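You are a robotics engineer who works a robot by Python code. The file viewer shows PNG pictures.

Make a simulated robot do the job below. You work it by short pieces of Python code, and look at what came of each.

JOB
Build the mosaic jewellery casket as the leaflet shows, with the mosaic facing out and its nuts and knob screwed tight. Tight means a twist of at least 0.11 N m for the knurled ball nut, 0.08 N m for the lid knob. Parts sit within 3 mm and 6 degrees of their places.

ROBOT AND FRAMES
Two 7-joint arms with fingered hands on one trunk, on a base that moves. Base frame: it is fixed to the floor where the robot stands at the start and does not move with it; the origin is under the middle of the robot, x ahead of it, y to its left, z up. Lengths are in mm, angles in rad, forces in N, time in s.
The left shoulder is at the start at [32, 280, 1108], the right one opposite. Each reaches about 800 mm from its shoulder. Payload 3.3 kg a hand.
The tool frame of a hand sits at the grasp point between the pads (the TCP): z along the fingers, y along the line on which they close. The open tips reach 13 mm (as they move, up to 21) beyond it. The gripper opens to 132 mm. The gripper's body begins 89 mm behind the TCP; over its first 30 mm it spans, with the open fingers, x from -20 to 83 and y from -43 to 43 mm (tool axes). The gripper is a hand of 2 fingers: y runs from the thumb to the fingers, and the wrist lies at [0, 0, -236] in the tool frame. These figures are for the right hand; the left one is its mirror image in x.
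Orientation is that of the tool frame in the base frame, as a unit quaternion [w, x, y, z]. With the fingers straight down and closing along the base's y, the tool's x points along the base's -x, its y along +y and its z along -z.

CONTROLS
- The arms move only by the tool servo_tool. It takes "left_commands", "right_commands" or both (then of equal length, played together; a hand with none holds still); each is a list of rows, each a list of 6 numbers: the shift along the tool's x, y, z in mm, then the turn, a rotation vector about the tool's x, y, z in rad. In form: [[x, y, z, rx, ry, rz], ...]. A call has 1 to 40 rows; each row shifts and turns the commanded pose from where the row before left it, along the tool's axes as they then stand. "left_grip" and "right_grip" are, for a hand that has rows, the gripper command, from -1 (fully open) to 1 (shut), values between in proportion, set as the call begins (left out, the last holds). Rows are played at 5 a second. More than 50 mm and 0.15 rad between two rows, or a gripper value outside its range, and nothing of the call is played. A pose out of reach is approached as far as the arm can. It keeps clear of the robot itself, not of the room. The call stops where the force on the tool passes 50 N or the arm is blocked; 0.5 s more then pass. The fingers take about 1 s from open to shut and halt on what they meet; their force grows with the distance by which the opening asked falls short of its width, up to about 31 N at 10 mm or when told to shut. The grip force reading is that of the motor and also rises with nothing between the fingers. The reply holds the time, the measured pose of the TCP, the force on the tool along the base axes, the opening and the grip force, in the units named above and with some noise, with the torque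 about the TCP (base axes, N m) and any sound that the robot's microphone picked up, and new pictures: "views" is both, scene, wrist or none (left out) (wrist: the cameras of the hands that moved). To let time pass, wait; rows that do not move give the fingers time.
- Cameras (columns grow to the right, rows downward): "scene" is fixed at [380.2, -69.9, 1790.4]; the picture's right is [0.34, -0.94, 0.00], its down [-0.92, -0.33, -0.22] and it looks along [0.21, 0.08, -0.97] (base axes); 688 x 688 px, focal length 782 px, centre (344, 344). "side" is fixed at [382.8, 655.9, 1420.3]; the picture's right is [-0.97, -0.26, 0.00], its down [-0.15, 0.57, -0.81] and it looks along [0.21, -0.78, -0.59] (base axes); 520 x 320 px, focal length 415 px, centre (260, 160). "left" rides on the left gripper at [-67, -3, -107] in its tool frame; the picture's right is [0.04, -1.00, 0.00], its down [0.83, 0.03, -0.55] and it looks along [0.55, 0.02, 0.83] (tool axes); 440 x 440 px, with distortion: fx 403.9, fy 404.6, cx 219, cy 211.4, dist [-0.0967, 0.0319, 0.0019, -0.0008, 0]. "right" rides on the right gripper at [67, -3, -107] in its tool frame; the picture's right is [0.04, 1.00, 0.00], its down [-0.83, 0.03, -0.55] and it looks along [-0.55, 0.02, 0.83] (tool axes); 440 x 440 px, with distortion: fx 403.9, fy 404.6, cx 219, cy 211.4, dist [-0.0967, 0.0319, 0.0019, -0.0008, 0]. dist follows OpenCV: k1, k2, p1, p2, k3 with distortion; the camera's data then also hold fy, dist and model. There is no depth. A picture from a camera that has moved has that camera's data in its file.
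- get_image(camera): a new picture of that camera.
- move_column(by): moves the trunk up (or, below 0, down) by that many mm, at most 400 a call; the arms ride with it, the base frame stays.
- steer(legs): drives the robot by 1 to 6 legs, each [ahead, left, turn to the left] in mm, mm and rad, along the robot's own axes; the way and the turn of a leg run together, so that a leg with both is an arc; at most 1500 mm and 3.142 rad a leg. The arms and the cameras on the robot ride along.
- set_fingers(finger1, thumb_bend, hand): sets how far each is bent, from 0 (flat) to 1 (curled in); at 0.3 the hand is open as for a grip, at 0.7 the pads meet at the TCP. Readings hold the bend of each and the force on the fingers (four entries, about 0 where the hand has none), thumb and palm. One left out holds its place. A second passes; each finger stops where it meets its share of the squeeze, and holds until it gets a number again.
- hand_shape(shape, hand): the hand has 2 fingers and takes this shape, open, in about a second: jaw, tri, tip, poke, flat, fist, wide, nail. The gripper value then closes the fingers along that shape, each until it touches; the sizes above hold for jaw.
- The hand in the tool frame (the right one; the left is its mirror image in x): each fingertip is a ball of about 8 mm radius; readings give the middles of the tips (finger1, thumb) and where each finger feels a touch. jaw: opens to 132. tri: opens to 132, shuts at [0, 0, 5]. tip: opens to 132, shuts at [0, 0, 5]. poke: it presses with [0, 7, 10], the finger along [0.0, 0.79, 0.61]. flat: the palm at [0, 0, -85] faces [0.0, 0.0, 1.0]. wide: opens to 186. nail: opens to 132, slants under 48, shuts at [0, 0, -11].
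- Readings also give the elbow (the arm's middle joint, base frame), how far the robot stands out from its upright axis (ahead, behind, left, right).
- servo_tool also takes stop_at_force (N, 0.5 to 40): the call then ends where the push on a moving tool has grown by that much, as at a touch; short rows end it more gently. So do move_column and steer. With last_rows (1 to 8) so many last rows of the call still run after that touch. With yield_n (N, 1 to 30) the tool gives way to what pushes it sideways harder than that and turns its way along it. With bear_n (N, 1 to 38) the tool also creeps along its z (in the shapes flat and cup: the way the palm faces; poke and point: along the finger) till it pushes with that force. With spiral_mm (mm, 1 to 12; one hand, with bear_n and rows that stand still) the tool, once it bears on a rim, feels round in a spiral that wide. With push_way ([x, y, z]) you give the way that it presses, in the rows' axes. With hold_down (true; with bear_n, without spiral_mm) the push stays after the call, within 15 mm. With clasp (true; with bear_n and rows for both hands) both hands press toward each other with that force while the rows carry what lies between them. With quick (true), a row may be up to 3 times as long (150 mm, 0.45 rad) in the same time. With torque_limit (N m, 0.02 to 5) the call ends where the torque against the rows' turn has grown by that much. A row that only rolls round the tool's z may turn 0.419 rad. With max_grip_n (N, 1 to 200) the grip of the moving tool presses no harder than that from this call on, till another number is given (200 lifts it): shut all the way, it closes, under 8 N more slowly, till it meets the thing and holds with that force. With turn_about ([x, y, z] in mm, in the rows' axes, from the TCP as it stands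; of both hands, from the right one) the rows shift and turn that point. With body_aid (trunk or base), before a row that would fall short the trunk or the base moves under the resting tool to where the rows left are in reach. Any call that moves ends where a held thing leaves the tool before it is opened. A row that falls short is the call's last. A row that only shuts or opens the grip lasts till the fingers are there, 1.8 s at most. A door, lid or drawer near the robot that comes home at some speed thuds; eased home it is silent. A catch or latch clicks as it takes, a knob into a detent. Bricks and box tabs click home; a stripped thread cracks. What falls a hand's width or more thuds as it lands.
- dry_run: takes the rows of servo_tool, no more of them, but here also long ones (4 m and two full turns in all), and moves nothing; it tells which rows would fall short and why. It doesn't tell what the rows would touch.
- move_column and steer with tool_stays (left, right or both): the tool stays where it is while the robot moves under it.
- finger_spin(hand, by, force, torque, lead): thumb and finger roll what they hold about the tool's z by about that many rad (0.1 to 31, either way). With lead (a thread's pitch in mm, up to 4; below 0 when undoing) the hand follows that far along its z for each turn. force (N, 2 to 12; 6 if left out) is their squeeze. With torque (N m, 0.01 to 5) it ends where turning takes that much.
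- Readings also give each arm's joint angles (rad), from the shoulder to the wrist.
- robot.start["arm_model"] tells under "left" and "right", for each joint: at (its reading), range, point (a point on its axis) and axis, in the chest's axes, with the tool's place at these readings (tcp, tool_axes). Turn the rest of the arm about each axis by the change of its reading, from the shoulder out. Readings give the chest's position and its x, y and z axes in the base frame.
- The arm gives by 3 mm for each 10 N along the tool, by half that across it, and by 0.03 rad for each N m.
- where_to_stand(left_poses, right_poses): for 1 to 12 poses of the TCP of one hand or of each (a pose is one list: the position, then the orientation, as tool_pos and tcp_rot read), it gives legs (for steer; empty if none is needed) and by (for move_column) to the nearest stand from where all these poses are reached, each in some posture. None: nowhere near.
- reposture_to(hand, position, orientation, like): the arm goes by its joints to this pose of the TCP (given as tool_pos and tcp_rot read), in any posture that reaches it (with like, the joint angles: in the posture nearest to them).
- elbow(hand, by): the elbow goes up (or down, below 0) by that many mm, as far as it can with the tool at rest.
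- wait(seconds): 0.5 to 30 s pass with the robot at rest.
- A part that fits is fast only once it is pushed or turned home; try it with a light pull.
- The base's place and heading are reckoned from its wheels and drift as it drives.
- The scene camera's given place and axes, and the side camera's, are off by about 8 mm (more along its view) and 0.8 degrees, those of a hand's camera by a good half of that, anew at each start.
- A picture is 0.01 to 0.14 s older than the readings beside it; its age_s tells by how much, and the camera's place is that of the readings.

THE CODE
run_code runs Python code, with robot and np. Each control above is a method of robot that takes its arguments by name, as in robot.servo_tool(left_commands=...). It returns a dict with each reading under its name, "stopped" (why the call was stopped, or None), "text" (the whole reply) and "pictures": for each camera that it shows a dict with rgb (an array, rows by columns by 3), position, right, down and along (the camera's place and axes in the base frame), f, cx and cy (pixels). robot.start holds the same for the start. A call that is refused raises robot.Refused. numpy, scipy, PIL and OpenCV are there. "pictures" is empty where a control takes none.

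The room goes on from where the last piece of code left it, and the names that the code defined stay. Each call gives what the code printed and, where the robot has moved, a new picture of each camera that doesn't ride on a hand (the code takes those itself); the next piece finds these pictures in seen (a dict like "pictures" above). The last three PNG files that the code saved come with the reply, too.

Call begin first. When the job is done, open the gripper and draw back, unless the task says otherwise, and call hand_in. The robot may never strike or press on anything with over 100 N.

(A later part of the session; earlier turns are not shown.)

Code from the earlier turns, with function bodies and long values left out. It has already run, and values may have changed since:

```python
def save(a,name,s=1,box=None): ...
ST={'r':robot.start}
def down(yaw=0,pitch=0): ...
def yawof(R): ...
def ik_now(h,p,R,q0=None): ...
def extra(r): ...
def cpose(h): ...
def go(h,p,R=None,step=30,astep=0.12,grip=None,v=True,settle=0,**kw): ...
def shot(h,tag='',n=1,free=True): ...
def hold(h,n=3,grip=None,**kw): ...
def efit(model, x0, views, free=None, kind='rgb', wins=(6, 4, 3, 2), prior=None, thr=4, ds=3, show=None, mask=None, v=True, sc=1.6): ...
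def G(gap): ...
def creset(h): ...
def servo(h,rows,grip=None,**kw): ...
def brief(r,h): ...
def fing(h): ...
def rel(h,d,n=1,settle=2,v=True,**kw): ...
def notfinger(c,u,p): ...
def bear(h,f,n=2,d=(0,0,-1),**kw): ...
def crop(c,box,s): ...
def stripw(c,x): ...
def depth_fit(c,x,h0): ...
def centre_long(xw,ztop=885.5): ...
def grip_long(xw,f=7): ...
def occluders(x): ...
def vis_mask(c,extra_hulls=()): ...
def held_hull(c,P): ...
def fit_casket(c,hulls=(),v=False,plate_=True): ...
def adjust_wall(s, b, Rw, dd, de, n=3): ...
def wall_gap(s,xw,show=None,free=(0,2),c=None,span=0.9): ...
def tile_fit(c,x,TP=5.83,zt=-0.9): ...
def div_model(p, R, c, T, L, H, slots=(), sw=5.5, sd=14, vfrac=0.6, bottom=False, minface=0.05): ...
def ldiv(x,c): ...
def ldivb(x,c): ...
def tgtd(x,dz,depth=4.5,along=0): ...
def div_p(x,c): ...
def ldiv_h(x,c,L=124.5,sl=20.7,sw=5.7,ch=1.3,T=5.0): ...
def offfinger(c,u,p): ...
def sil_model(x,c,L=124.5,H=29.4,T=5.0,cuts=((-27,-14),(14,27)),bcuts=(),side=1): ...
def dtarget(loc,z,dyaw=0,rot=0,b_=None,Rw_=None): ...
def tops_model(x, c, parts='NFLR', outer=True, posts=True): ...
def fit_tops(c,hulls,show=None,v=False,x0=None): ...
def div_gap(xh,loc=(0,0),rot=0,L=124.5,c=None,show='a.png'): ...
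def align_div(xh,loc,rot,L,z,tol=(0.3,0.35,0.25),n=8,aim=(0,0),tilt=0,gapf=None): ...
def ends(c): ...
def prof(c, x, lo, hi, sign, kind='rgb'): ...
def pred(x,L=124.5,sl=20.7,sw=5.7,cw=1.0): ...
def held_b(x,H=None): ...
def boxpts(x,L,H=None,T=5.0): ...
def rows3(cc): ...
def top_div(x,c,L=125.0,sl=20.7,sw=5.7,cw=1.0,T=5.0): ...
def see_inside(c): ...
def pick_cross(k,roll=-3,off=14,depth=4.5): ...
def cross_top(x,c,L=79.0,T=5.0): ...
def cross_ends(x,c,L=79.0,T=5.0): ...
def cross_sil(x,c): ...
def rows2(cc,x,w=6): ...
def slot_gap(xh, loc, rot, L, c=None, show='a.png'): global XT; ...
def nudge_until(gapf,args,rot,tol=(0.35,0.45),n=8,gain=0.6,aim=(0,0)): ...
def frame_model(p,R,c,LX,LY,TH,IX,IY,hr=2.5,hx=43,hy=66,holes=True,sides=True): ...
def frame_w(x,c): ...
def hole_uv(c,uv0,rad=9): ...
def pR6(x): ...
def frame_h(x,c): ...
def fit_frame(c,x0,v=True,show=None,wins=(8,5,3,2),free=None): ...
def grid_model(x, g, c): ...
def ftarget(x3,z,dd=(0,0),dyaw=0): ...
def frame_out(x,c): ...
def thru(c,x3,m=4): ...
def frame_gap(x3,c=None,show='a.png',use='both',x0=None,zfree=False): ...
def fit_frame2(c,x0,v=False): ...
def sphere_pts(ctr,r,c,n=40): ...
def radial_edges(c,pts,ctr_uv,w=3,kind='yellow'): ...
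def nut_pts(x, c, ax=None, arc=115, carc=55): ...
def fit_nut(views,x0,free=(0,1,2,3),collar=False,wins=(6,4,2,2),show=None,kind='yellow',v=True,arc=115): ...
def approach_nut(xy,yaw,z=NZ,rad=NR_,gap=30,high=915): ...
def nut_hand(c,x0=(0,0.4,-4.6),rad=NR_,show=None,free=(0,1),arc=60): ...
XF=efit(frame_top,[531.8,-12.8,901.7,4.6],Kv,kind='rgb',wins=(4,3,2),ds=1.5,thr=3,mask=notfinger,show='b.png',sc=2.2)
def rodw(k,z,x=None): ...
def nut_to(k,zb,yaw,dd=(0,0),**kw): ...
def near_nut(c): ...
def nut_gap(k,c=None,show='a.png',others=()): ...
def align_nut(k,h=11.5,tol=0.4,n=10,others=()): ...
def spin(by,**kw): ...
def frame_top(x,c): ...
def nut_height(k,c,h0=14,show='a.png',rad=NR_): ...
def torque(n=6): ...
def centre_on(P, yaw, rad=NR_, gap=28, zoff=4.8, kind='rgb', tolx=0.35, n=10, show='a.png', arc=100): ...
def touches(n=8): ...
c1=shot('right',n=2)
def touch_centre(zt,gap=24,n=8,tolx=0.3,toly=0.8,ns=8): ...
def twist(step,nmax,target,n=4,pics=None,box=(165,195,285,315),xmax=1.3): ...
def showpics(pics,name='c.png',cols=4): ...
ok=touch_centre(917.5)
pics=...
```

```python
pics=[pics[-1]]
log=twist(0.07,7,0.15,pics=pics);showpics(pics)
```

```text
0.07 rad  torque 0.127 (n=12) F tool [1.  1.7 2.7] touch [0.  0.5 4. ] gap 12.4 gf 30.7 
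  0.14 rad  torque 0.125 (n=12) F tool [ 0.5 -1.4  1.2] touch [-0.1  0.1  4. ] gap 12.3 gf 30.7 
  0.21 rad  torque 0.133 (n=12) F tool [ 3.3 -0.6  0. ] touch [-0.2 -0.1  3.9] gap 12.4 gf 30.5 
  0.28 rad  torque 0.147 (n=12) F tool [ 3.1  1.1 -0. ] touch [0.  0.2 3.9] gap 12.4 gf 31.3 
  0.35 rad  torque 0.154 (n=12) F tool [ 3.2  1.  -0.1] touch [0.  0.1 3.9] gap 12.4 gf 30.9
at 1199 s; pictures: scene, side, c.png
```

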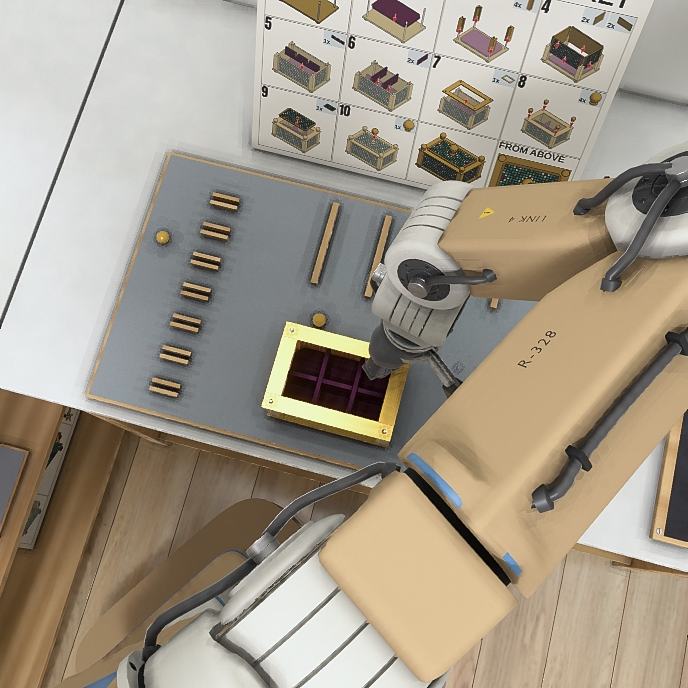

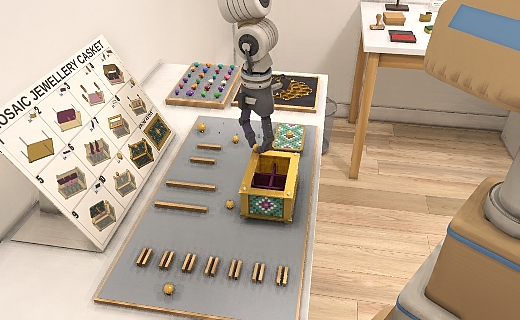

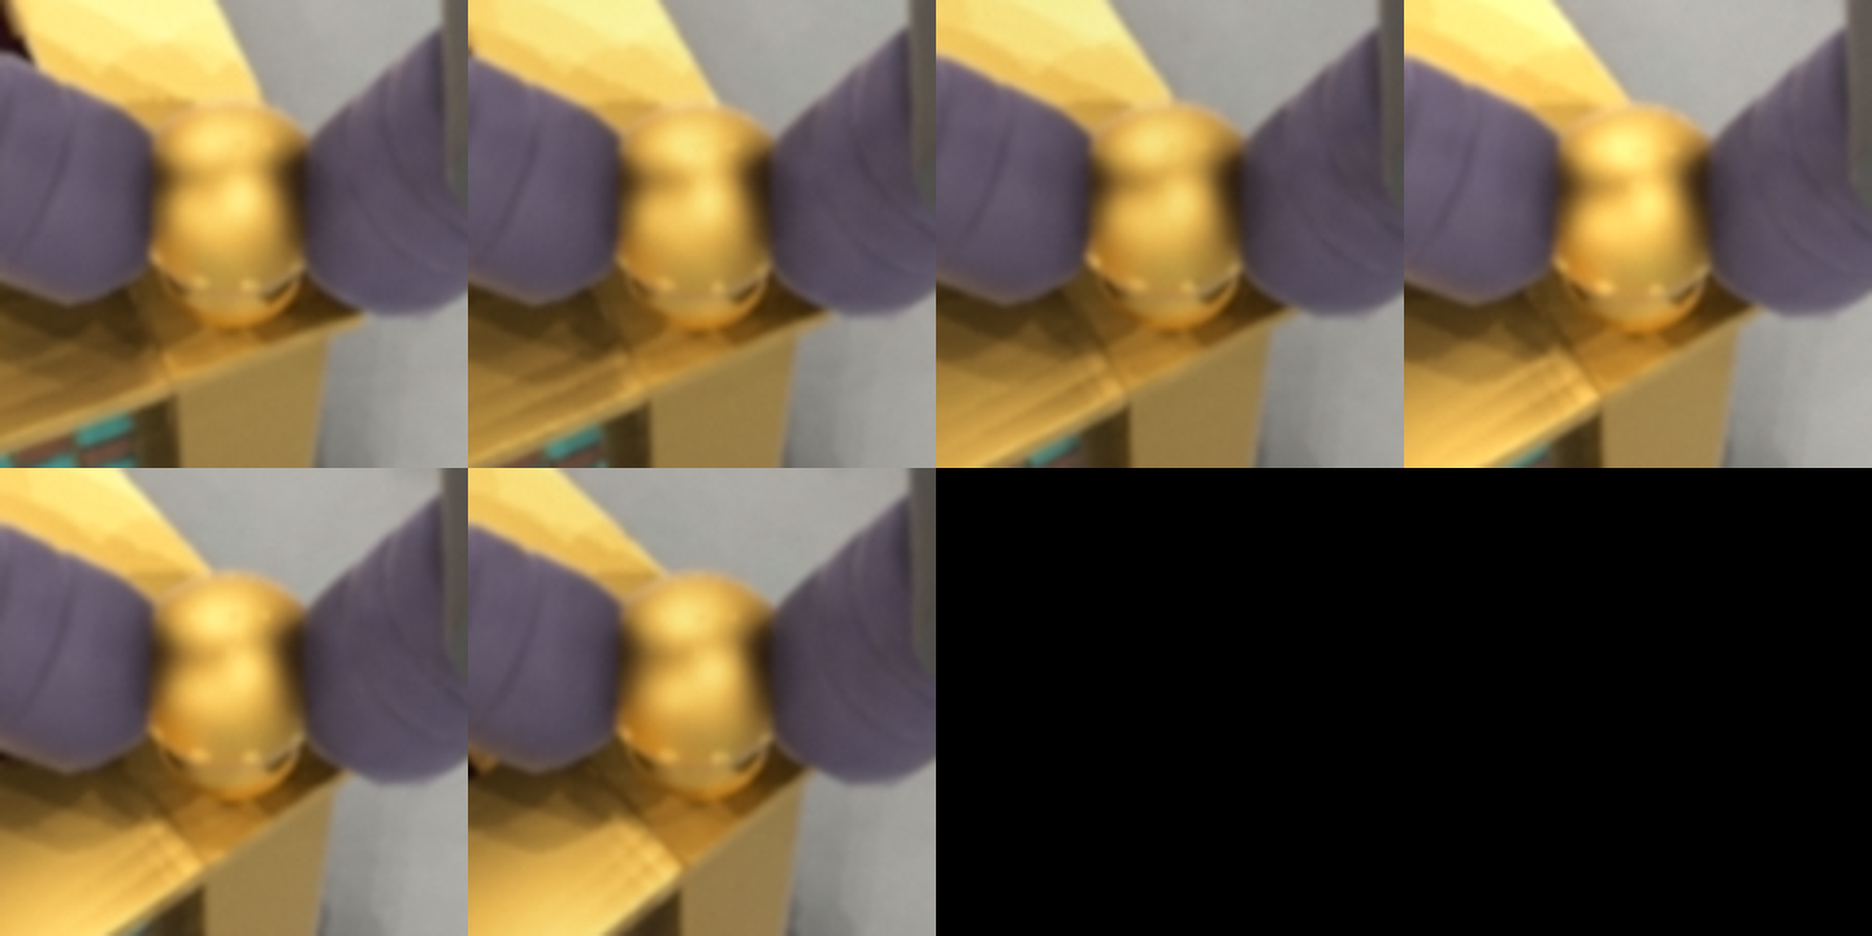

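```python
TQ={'FR':0.154}
r=hold('right',5,grip=G(30));creset('right')
r=rel('right',[0,0,35],4)
c=shot('right',n=2);x=efit(frame_top,XF,[c],kind='rgb',free=[0,1,3],wins=(6,4,3,2),ds=1.5,thr=3,mask=notfinger,show='c.png',sc=1.6)
x,t0,c0=approach_nut((668,-201),185,z=842.4,high=953)
print(ST['r']['right_joint angles'])
save(c0['rgb'][::-1,::-1],'b.png',1.6)
```

```text
t1201 r cmd[580.5 -75.9 917.3] meas[580.  -76.7 917.3] yaw50.7 tilt0.3 F[-0.67, -0.41, -0.7] M[0.01, -0.02, -0.01] gap32.0 gf0.1 
t1203 r cmd[580.1 -76.9 952.1] meas[580.3 -78.3 951.9] yaw50.7 tilt0.3 F[-0.16, -0.24, -0.1] M[0.01, -0.05, 0.01] gap32.0 gf0.2 
fit [532.27  -11.825 901.661   4.302] n [474] med res 0.44
nut [ 667.891 -200.941  842.4      7.7      6.      11.   ] n [31] res 0.08
t1211 r cmd[ 667.7 -201.2  847.6] meas[ 666.8 -201.9  848.5] yaw-174.6 tilt0.5 F[0.22, -0.31, -0.06] M[-0.01, 0.02, 0.03] gap32.0 gf0.1 
nut in tool [-1.307 -0.161 -5.812]
nut in tool [-0.409  0.671 -3.905]
nut in tool [ 1.099  0.285 -4.811]
nut in tool [-0.002  0.304 -4.745]
   tips [[-0.1, 23.8, 5.1], [-0.6, -23.5, 3.7]] touch None ff [0.0, 0.0, 0.0, 0.1, 0.0, 0.0]
nut [ 668.24  -200.596  842.4      7.739    6.      11.   ] n [31] res 0.12
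[-0.236, 1.546, -0.995, 1.431, -0.344, 0.11, -2.224]
at 1213 s; pictures: scene, side, c.png, a.png, b.png
```

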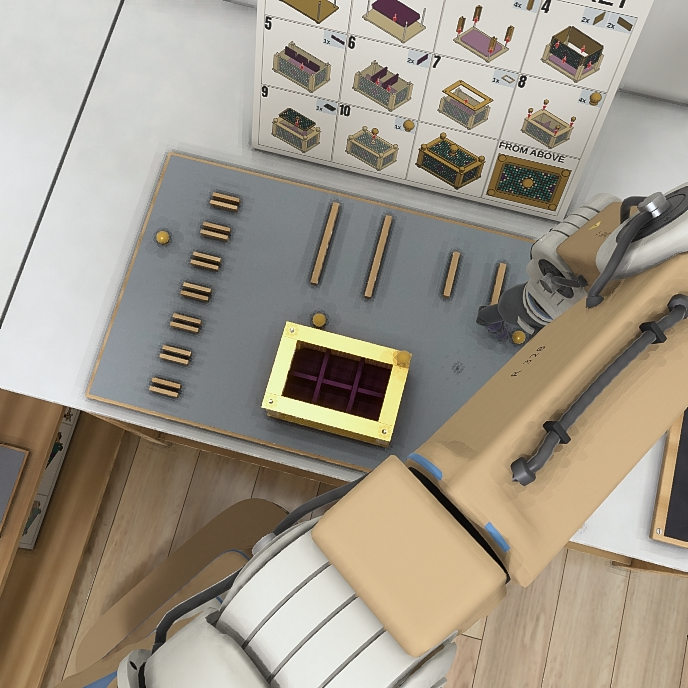

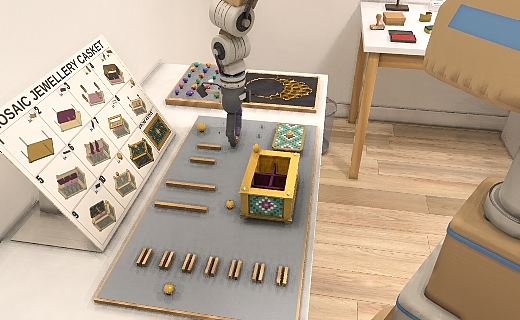

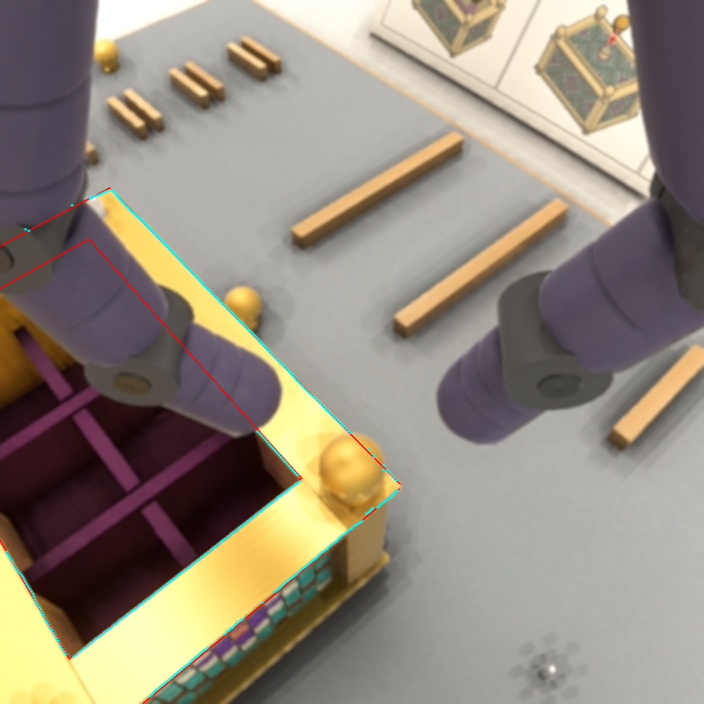

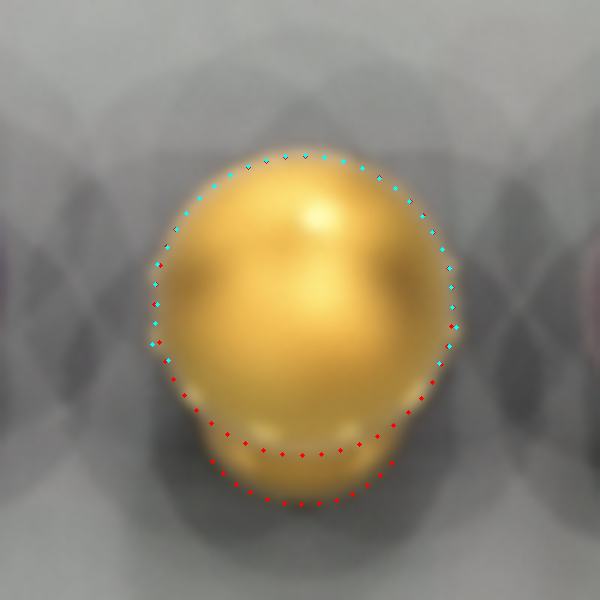

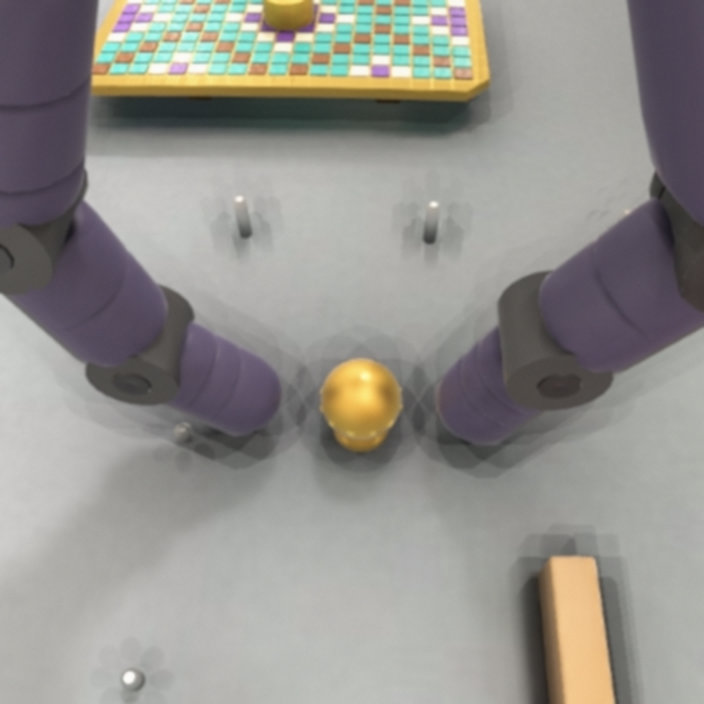

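```python
def take_nut():
    r=hold('right',7,grip=1,max_grip_n=6)
    r=rel('right',[0,0,18],6,settle=3,stop_at_force=4)
    c2=shot('right',n=3);x=nut_hand(c2,x0=(0,0.4,-4.8));T,F=touches(10);print('touch',T,'F',F)
    save(np.hstack([crop(cc,(165,195,285,315),4) for cc in(c0,c2)]),'b.png')
    return x,T
xn,T=take_nut()
NB=np.array([xn[0],xn[1],-15.6])
XF[:2]=[532.1,-12.2];XF[3]=4.45
rel('right',[0,0,92],4,v=False)
q0=ST['r']['right_joint angles']
for yaw in(140,185,230):print(yaw,ik_now('right',rodw('NL',925),down(yaw),q0)[:3])
r=nut_to('NL',942,185,step=22)
r=nut_to('NL',926,185,step=10,settle=2)
d,c=nut_gap('NL',others=('FR',));print(ST['r']['right_joint angles'])
```

```text
t1216 r cmd[ 668.2 -200.6  847.3] meas[ 668.2 -200.2  847.1] yaw-174.6 tilt0.5 F[0.02, 0.25, 0.11] M[0.0, -0.01, -0.03] gap11.6 gf6.3 
t1218 r cmd[ 668.2 -200.6  865.2] meas[ 668.6 -200.4  864.4] yaw-174.6 tilt0.5 F[0.11, -0.11, -0.47] M[0.02, 0.02, -0.01] gap11.6 gf5.9 
nut [ 0.666  1.457 -4.8    7.7    5.8   10.   ] n [16] res 0.06
touch [0.18  1.18  5.055] F [ 0.096 -0.152  0.249]
140 (array([ 1.115,  1.086, -1.724,  2.189, -1.219, -0.491, -0.349]), np.float64(3.5612299842971617e-13), np.float64(0.24735742615679612))
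185 (array([ 1.115,  1.086, -1.724,  2.189, -1.219, -0.491, -1.134]), np.float64(3.7382922181353437e-13), np.float64(0.24727537201996408))
230 (array([-1.152,  2.558,  0.181,  2.241, -0.36 , -0.405, -1.757]), np.float64(69.27385666557106), np.float64(0.0))
t1226 r cmd[484.7  51.7 957.6] meas[484.9  51.6 957.4] yaw-175.3 tilt0.1 F[0.5, 0.5, 0.1] M[0.02, -0.02, 0.0] gap11.5 gf6.1 
t1226 r cmd[484.6  51.7 941.6] meas[484.   51.3 941.5] yaw-175.2 tilt0.1 F[-0.08, 0.19, -0.74] M[0.02, 0.01, -0.02] gap11.5 gf6.1 
frame [531.327 -13.348 901.661   4.06 ] nut bottom rel rod [-0.138  0.548 24.234]
[0.976, 1.115, -1.464, 2.258, -1.386, -0.476, -1.077]
at 1227 s; pictures: scene, side, b.png, a.png
```

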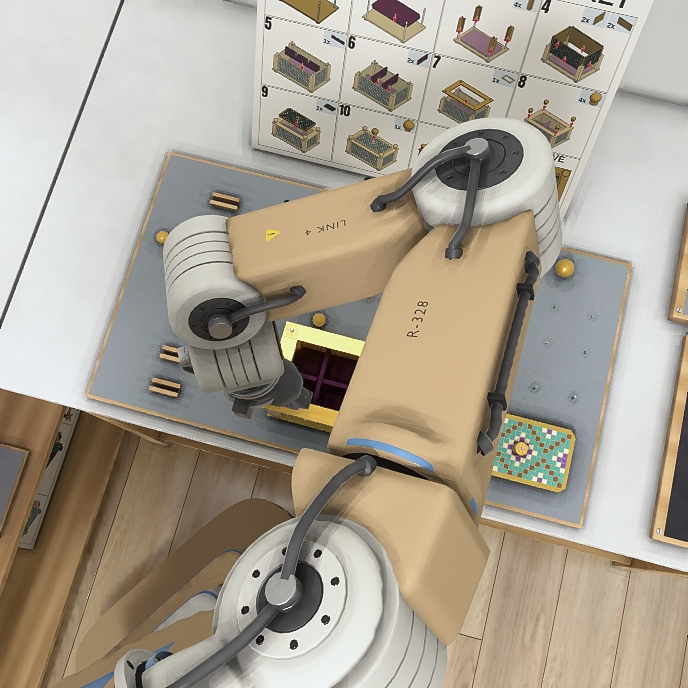

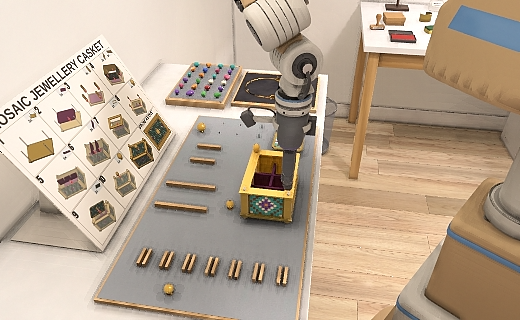

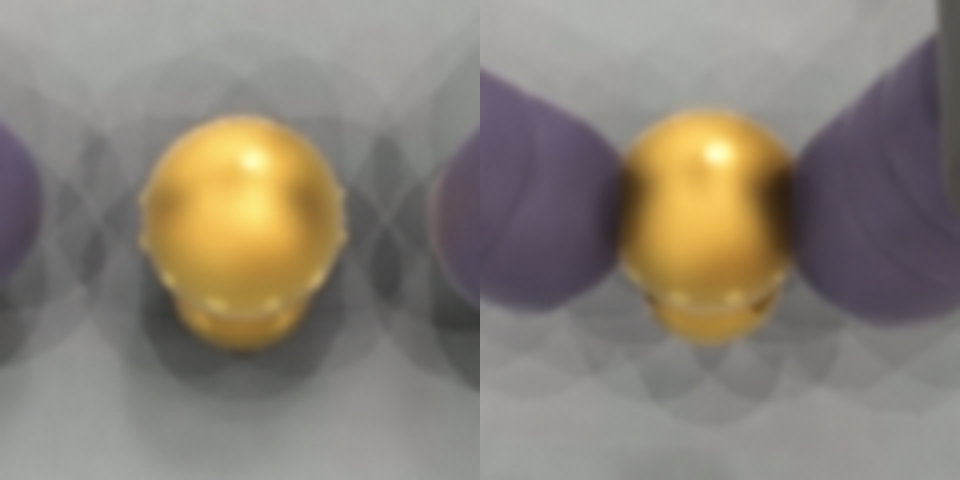

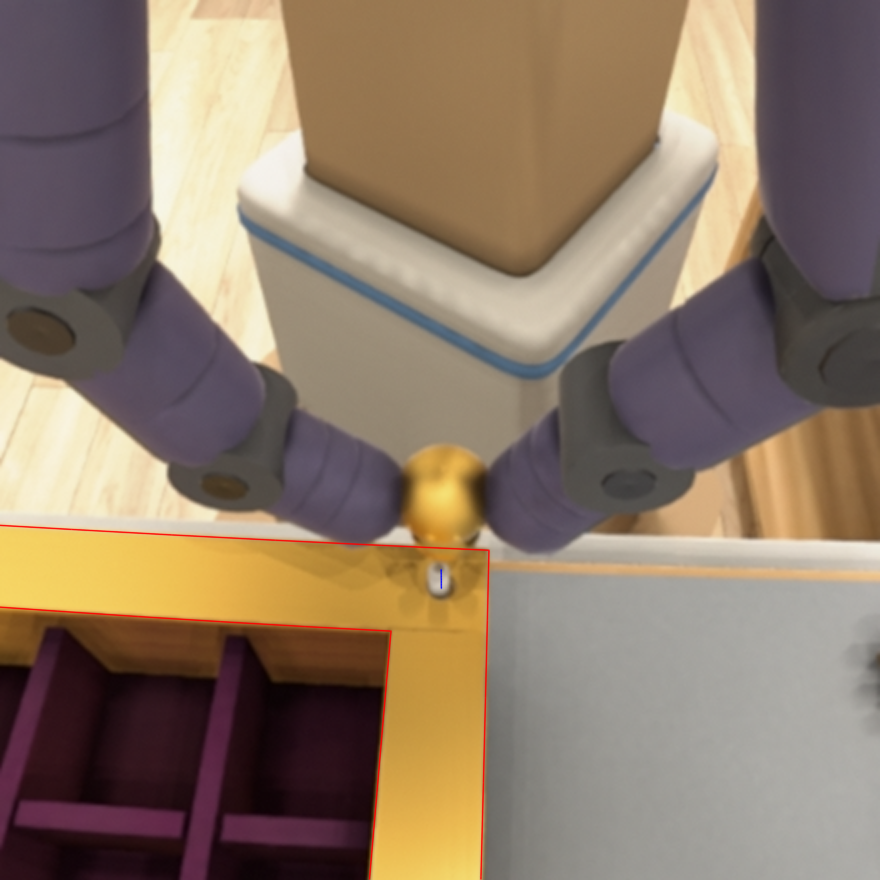

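```python
def seat_nut(k,others=()):
    d=align_nut(k,h=11.0,others=others)
    for i in range(4):
        r=bear('right',2.0,12 if i==0 else 7);r=hold('right',3);F=np.array(r['right_mean force'])
        if np.linalg.norm(F[:2])>1.2:
            r=rel('right',np.r_[np.clip(F[:2]*0.3,-0.9,0.9),0],1,settle=4);F=np.array(r['right_mean force'])
        if F[2]>1.2 and np.linalg.norm(F[:2])<2:break
    fing('right');d,c=nut_gap(k,others=others);save(crop(c,(165,195,285,315),4),'b.png');return d,F
d,F=seat_nut('NL',('FR',))
```

```text
frame [531.324 -13.35  901.661   4.057] nut bottom rel rod [-0.138  0.547 24.234]
frame [532.355 -13.886 901.661   3.733] nut bottom rel rod [-0.518  1.769 12.931]
frame [532.022 -13.623 901.661   3.675] nut bottom rel rod [-1.06   0.593 11.571]
frame [531.468 -13.743 901.661   3.991] nut bottom rel rod [ 0.575 -0.066 11.84 ]
frame [531.679 -12.916 901.661   4.029] nut bottom rel rod [-0.099 -0.258 10.795]
t1233 r cmd[483.9  50.8 922.5] meas[483.9  50.8 922.5] yaw-175.2 tilt0.0 F[0.06, -0.32, -0.24] M[-0.06, 0.04, 0.0] gap11.2 gf5.9 
t1234 r cmd[483.9  50.8 922.5] meas[483.9  50.8 922.5] yaw-175.3 tilt0.0 F[0.31, -1.87, 0.04] M[0.01, 0.03, 0.0] gap10.8 gf5.4 
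t1235 r cmd[484.3  50.3 921.8] meas[484.6  50.4 921.3] yaw-175.3 tilt0.0 F[1.36, -1.51, -1.21] M[-0.05, 0.01, 0.01] gap10.8 gf6.3 
t1236 r cmd[485.   50.2 920.9] meas[485.   50.2 920.9] yaw-175.3 tilt0.0 F[0.89, -1.12, 1.26] M[-0.01, 0.03, 0.05] gap11.4 gf6.6 
t1237 r cmd[485.   50.2 920.9] meas[485.   50.2 920.9] yaw-175.3 tilt0.0 F[1.54, -0.11, 2.62] M[0.02, -0.03, 0.02] gap11.4 gf6.1 
t1238 r cmd[485.4  50.2 920.9] meas[485.3  50.2 920.9] yaw-175.3 tilt0.1 F[-0.34, -0.35, 2.0] M[-0.02, 0.01, -0.01] gap11.4 gf5.6 
   tips [[-0.2, 13.9, 5.4], [0.3, -13.5, 4.4]] touch [[-0.1, 7.6, 5.0], [0.0, -7.3, 5.1]] ff [6.4, 0.0, 0.0, 0.0, 6.1, 0.0]
frame [532.187 -13.539 901.661   3.477] nut bottom rel rod [-0.501 -0.961  3.678]
at 1238 s; pictures: scene, side, a.png, b.png
```

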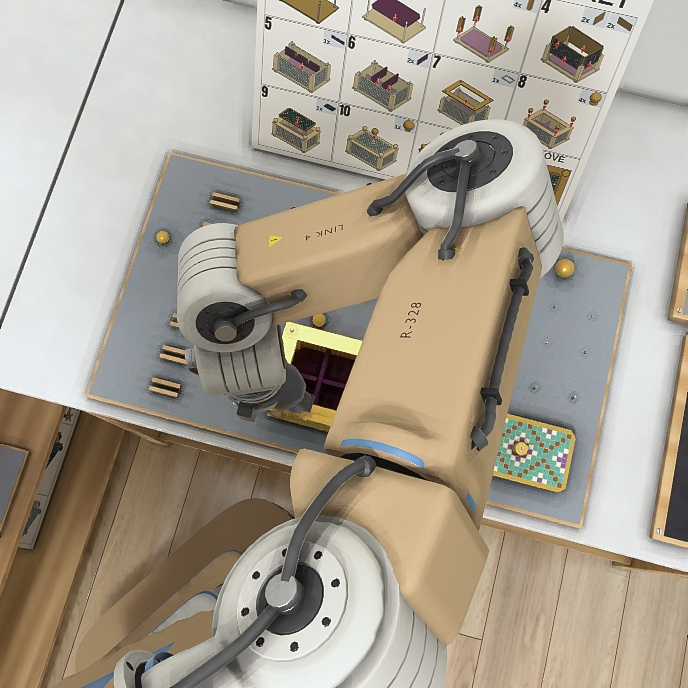

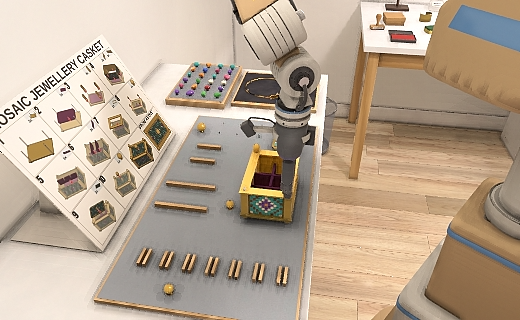

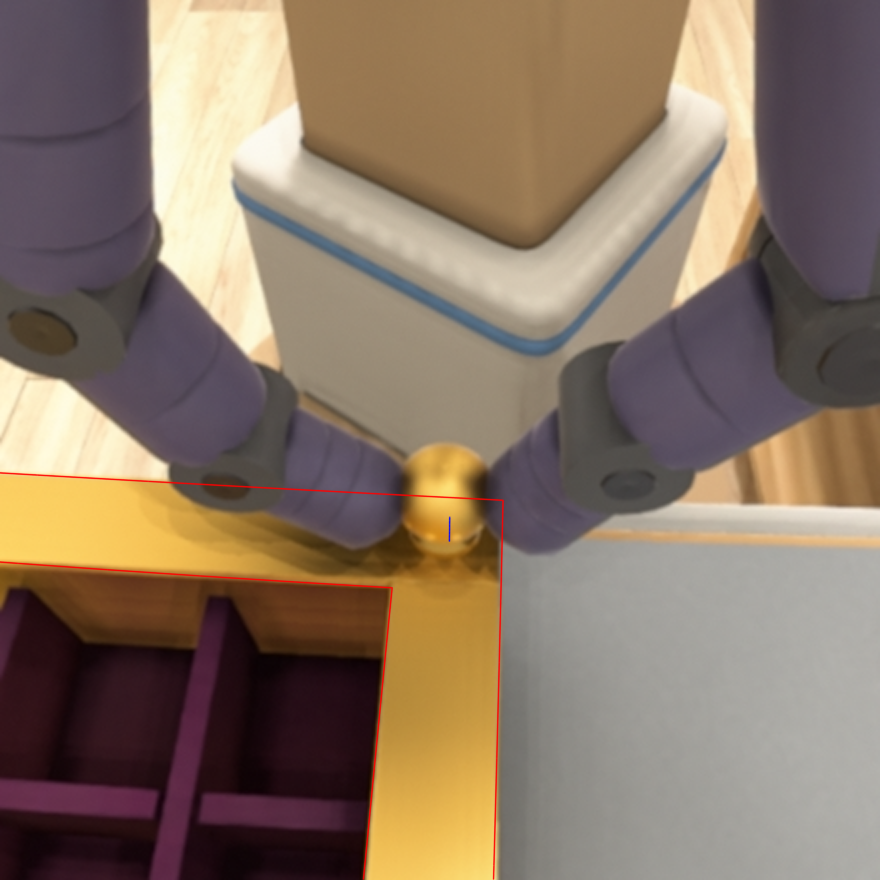

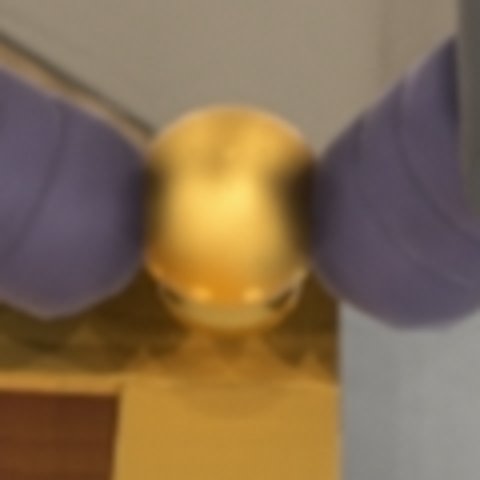

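```python
r=spin(3.2,lead=0.7,torque=0.1,force=6)
c=shot('right',n=2);h=nut_height('NL',c,13)
r=spin(12.5,lead=0.7,torque=0.1,force=6)
c=shot('right',n=2);h=nut_height('NL',c,h-1.4);print(r['right_joint angles'])
```

```text
t1247 r cmd[483.3  50.6 919.5] meas[483.4  49.7 919.4] yaw1.5 tilt0.1 F[-0.13, -0.51, 0.19] M[-0.01, 0.02, 0.01] gap18.0 gf0.0 
    {'fingers rolled': 3.194, 'strokes': 2} None
   j7 2.016
frame [533.099 -11.422 901.661   4.219] ball centre above frame 12.83 side miss [ 0.014 -0.303] in tool [ 2.089  0.268 -5.019]
t1292 r cmd[483.1  49.1 917.9] meas[483.4  49.5 917.8] yaw4.9 tilt0.3 F[0.14, 0.5, -0.65] M[-0.02, 0.01, 0.04] gap18.1 gf0.0 
    {'fingers rolled': 12.497, 'strokes': 5} None
   j7 1.96
frame [532.638 -12.103 901.661   4.303] ball centre above frame 11.71 side miss [ 0.024 -0.217] in tool [ 1.798  1.034 -4.555]
[0.66, 1.065, -1.147, 2.171, -1.463, -0.562, 1.96]
at 1292 s; pictures: scene, side, a.png
```

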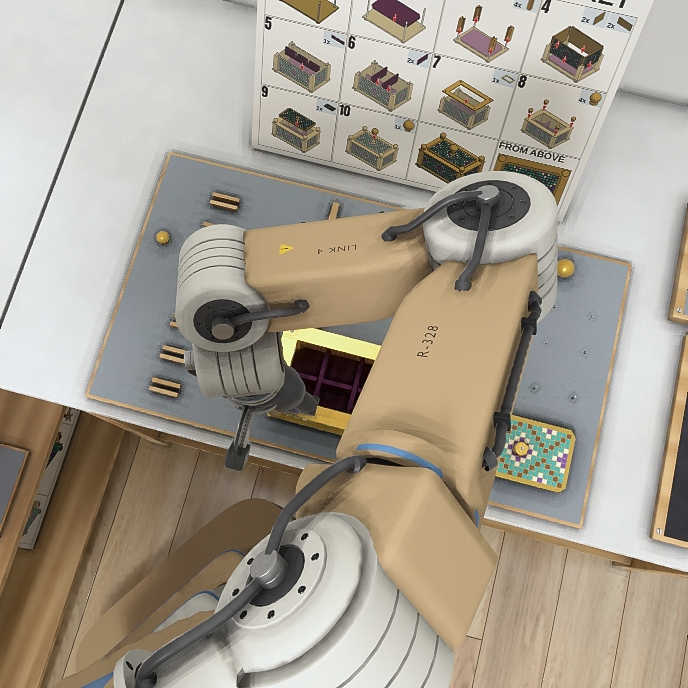

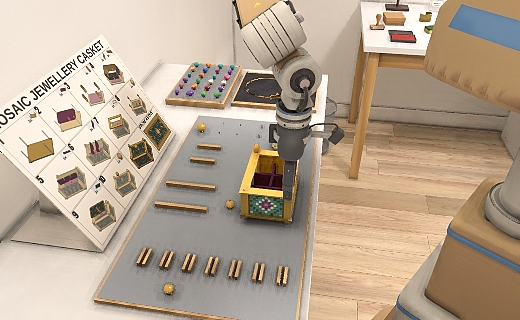

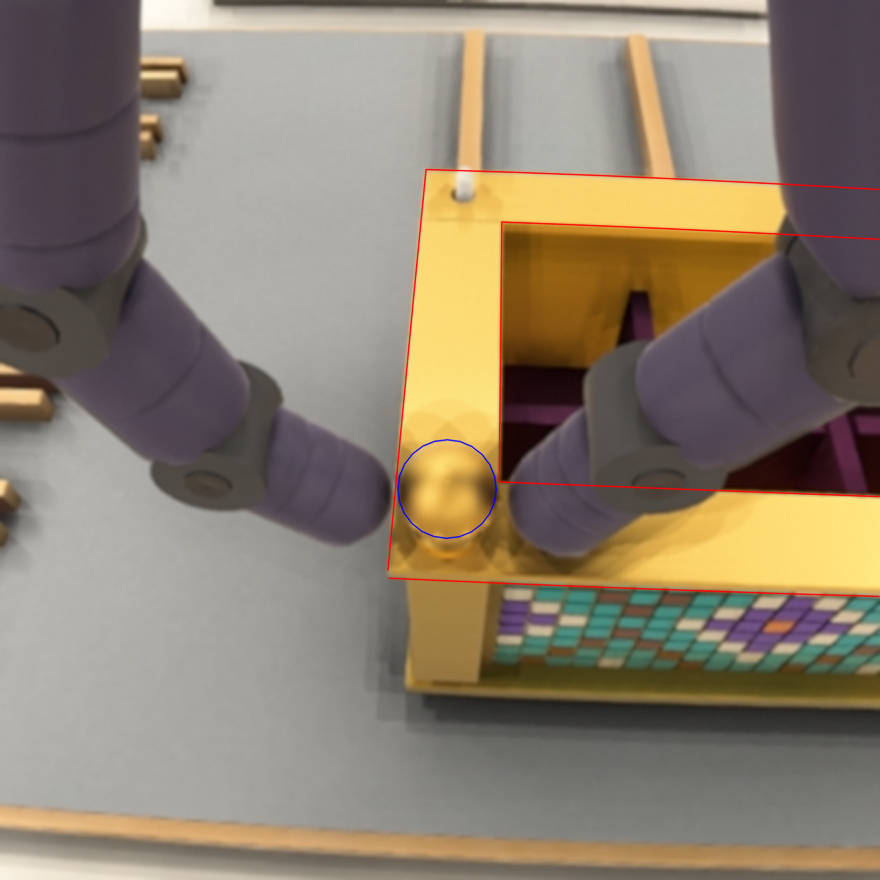

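```python
def wind_back(P,j7=-2.2,gap=26):
    servo('right',[[0]*6]*2,grip=G(gap));creset('right')
    p0,R0=cpose('right');d=ST['r']['right_joint angles'][6]-j7;y0=yawof(R0);n=int(np.ceil(abs(d)/2.0))
    go('right',P,down(y0),step=3,v=False)
    n=int(np.ceil(abs(d)/0.35));r=servo('right',[[0,0,0,0,0,-d/n]]*n+[[0]*6]*2,stop_at_force=None) if False else servo('right',[[0,0,0,0,0,-d/n]]*n+[[0]*6]*2)
    print(brief(r,'right'),'j7',r['right_joint angles'][6])
def tighten(zt,target=0.15,box=(165,195,285,315),coarse=0.075,fine=0.09,big=0.3):
    ok=touch_centre(zt,n=10)
    if not ok: print('not centred');return None
    r=hold('right',5,grip=1,max_grip_n=200);pics=[crop(shot('right'),box,3)]
    room=lambda:2.75-ST['r']['right_joint angles'][6]
    log=twist(big,int(room()/big)-1,coarse,n=3,pics=pics,box=box)
    if log[-1][1]>coarse and log[-1][1]<target:
        log+=twist(fine,min(14,int(room()/fine)),target,pics=pics,box=box)
    k=np.unique(np.linspace(0,len(pics)-1,min(len(pics),12)).round().astype(int));showpics([pics[i] for i in k]);return log
wind_back([485.1,50.3,917.6])
log=tighten(917.5)
```

```text
t1296 r cmd[485.1  50.3 917.6] meas[485.1  50.8 917.6] yaw-116.8 tilt0.2 F[-0.08, 0.24, 0.14] M[-0.01, -0.01, 0.02] gap26.2 gf0.1  j7 -2.185
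  touch [-0.994 -0.381  4.869] F [ 0.206 -1.477 -0.003] z 917.4
  touch [0.1   0.038 4.925] F [-0.935 -1.628  0.073] z 918.3
t1308 r cmd[484.4  49.3 917.8] meas[484.9  48.7 918.3] yaw-116.9 tilt0.1 F[-1.92, 0.2, 0.09] M[0.03, 0.05, -0.01] gap11.2 gf30.8 
  0.30 rad  torque 0.007 (n=3) F tool [-0.5 -3.5 -0. ] touch [0.  0.3 3.9] gap 11.3 gf 30.8 
  0.60 rad  torque -0.007 (n=3) F tool [-1.6 -2.2 -0.2] touch [-0.1  0.4  4. ] gap 11.3 gf 30.9 
  0.90 rad  torque 0.007 (n=3) F tool [-2.2 -0.4 -0.3] touch [-0.2  0.3  4.2] gap 11.3 gf 31.0 
  1.20 rad  torque -0.010 (n=3) F tool [-1.3 -0.2  0.2] touch [-0.1  0.7  4.1] gap 11.2 gf 31.2 
  1.50 rad  torque 0.023 (n=3) F tool [ 1.8 -0.4  0.3] touch [-0.   0.8  4. ] gap 11.2 gf 31.2 
  1.80 rad  torque 0.010 (n=3) F tool [ 0.3 -0.9 -0.2] touch [-0.1  0.5  4. ] gap 11.2 gf 31.1 
  2.10 rad  torque 0.010 (n=3) F tool [ 0.7 -2.6 -0.3] touch [0.1 0.5 3.9] gap 11.2 gf 31.9 
  2.40 rad  torque 0.027 (n=3) F tool [ 0.3  1.5 -0.1] touch [0.1 0.8 4.2] gap 11.4 gf 31.0 
  2.70 rad  torque 0.044 (n=9) F tool [0.7 2.  0.1] touch [-0.1  0.6  4. ] gap 11.4 gf 31.3 
  3.00 rad  torque 0.033 (n=3) F tool [-0.7 -2.   0.2] touch [ 0.  -0.1  3.8] gap 11.6 gf 30.6 
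  3.30 rad  torque 0.053 (n=9) F tool [-1.6 -1.2  0.2] touch [ 0.1 -0.1  4.1] gap 11.6 gf 31.3 
  3.60 rad  torque 0.053 (n=9) F tool [-2.1 -0.7 -0.2] touch [0.1 0.1 3.9] gap 11.6 gf 31.6 
  3.90 rad  torque 0.068 (n=9) F tool [ 2.  -0.4  0.1] touch [-0.  0.  4.] gap 11.6 gf 30.3 
  4.20 rad  torque 0.083 (n=9) F tool [-2.1  0.5  0. ] touch [-0.2  0.4  4.1] gap 11.6 gf 31.2 
  0.09 rad  torque 0.085 (n=4) F tool [0.7 0.4 0.2] touch [ 0.3 -0.1  4. ] gap 11.6 gf 31.0 
  0.18 rad  torque 0.072 (n=4) F tool [-0.2  1.4  2.6] touch [0.3 0.4 4. ] gap 11.5 gf 30.8 
  0.27 rad  torque 0.090 (n=4) F tool [ 1.4 -1.  -0.2] touch [0.7 0.2 3.8] gap 11.6 gf 31.1 
  0.36 rad  torque 0.070 (n=4) F tool [0.1 0.8 2.3] touch [0.8 0.  3.9] gap 11.5 gf 31.5 
  0.45 rad  torque 0.100 (n=4) F tool [-1.1  1.6  0.3] touch [0.2 0.5 4.2] gap 11.6 gf 30.6 
  0.54 rad  torque 0.123 (n=12) F tool [-0.3  2.9  0.1] touch [-0.   0.5  4. ] gap 11.6 gf 30.8 
  0.63 rad  torque 0.115 (n=4) F tool [0.5 2.8 0. ] touch [-0.   0.7  4.2] gap 11.6 gf 31.1 
  0.72 rad  torque 0.138 (n=12) F tool [2.3 1.4 0. ] touch [0. 0. 4.] gap 11.6 gf 30.5
at 1379 s; pictures: scene, side, c.png
```

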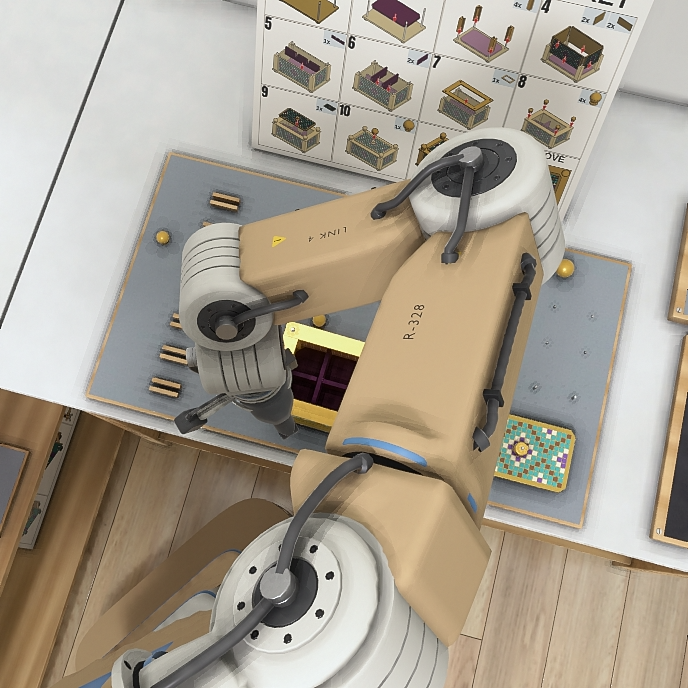

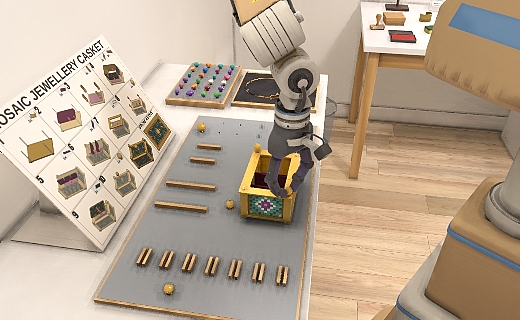

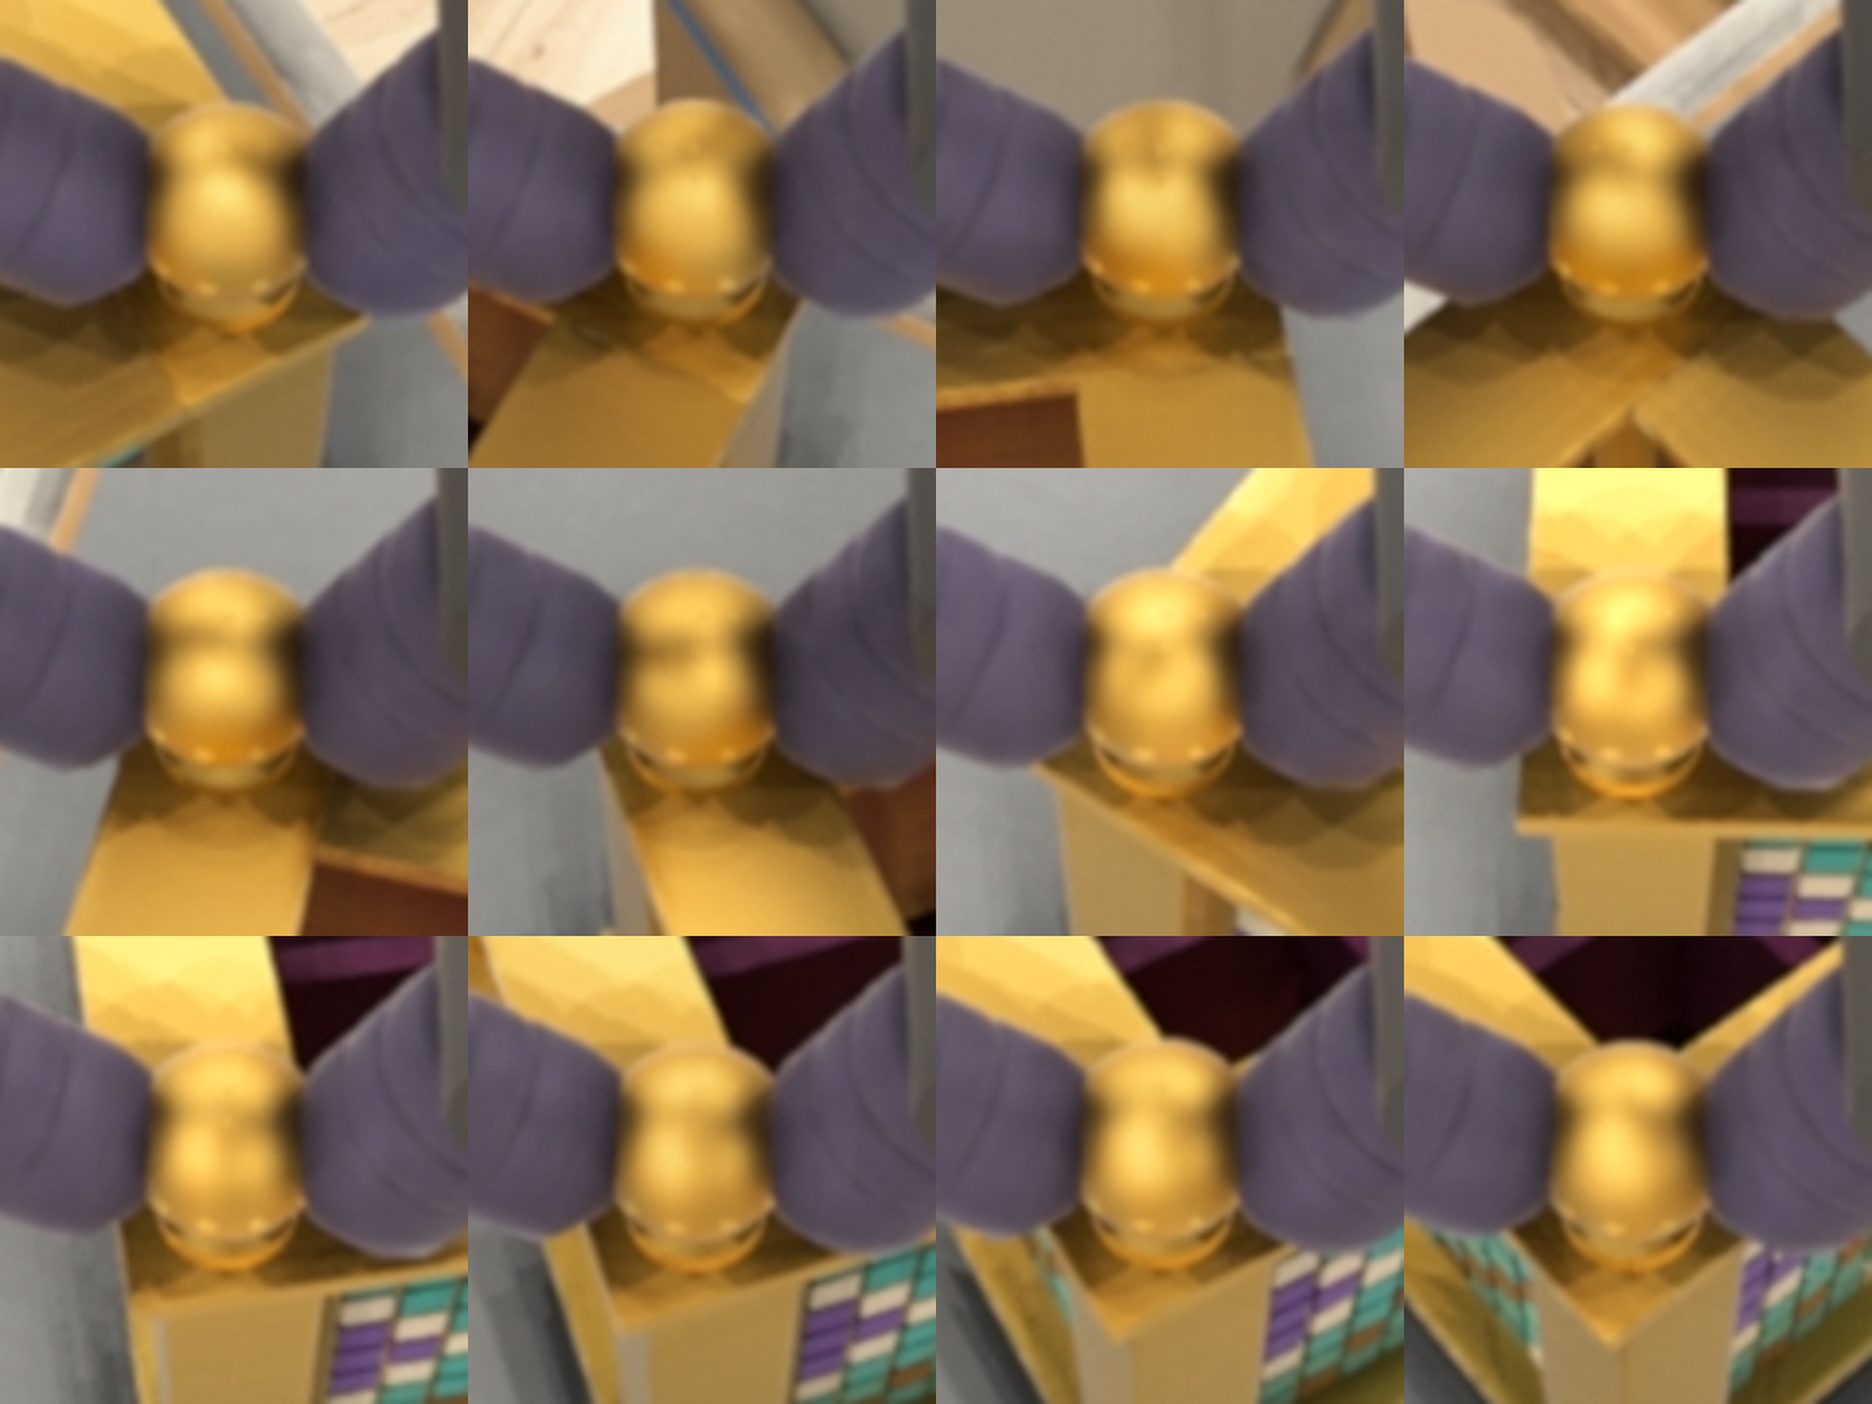

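```python
def finish_tight(zt,target=0.15,back=1.57,step=0.08,box=(165,195,285,315),nmax=14):
    p0,_=cpose('right');wind_back(p0,j7=ST['r']['right_joint angles'][6]-back)
    if not touch_centre(zt,n=10): print('not centred');return None
    hold('right',5,grip=1,max_grip_n=200);pics=[crop(shot('right'),box,3)]
    log=twist(step,nmax,target,pics=pics,box=box)
    k=np.unique(np.linspace(0,len(pics)-1,min(len(pics),8)).round().astype(int));showpics([pics[i] for i in k]);return log
log=finish_tight(917.5)
```

```text
t1383 r cmd[484.4  50.7 916.8] meas[485.1  50.7 916.4] yaw51.4 tilt0.2 F[-0.27, 0.06, 0.03] M[-0.03, 0.03, 0.01] gap26.7 gf0.1  j7 1.162
  touch [0.006 0.094 5.031] F [-0.182 -2.58  -0.525] z 917.8
t1388 r cmd[484.4  50.7 916.8] meas[485.1  50.7 916.4] yaw51.4 tilt0.2 F[2.36, -1.84, -0.04] M[0.01, 0.04, 0.07] gap11.8 gf31.1 
  0.08 rad  torque 0.120 (n=4) F tool [-0.4 -3.9  0.5] touch [-0.1 -0.2  4.1] gap 11.8 gf 30.6 
  0.16 rad  torque 0.136 (n=12) F tool [-0.1 -4.3  0.2] touch [-0.1 -0.   4. ] gap 11.8 gf 31.0 
  0.24 rad  torque 0.150 (n=12) F tool [-0.9 -3.8  0.8] touch [0.1 0.  4. ] gap 11.8 gf 31.0 
  0.32 rad  torque 0.136 (n=12) F tool [-1.  -3.5  0. ] touch [-0.5  0.1  4. ] gap 11.8 gf 31.0 
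  0.40 rad  torque 0.098 (n=4) F tool [-1.2 -3.2 -0.1] touch [-0.3  0.1  4. ] gap 11.9 gf 31.2 
  0.48 rad  torque 0.075 (n=4) F tool [-0.8 -3.4 -0.3] touch [-0.6  0.2  4. ] gap 11.8 gf 31.7 
  0.56 rad  torque 0.108 (n=4) F tool [ 0.5 -3.1 -0.2] touch [-0.   0.2  4. ] gap 11.9 gf 31.2 
  0.64 rad  torque 0.136 (n=12) F tool [-0.1 -3.5 -0.1] touch [ 0.1 -0.1  4. ] gap 11.9 gf 31.2 
  0.72 rad  torque 0.153 (n=12) F tool [-1.7 -2.7  0.1] touch [0. 0. 4.] gap 11.9 gf 30.9
at 1418 s; pictures: scene, side, c.png
```

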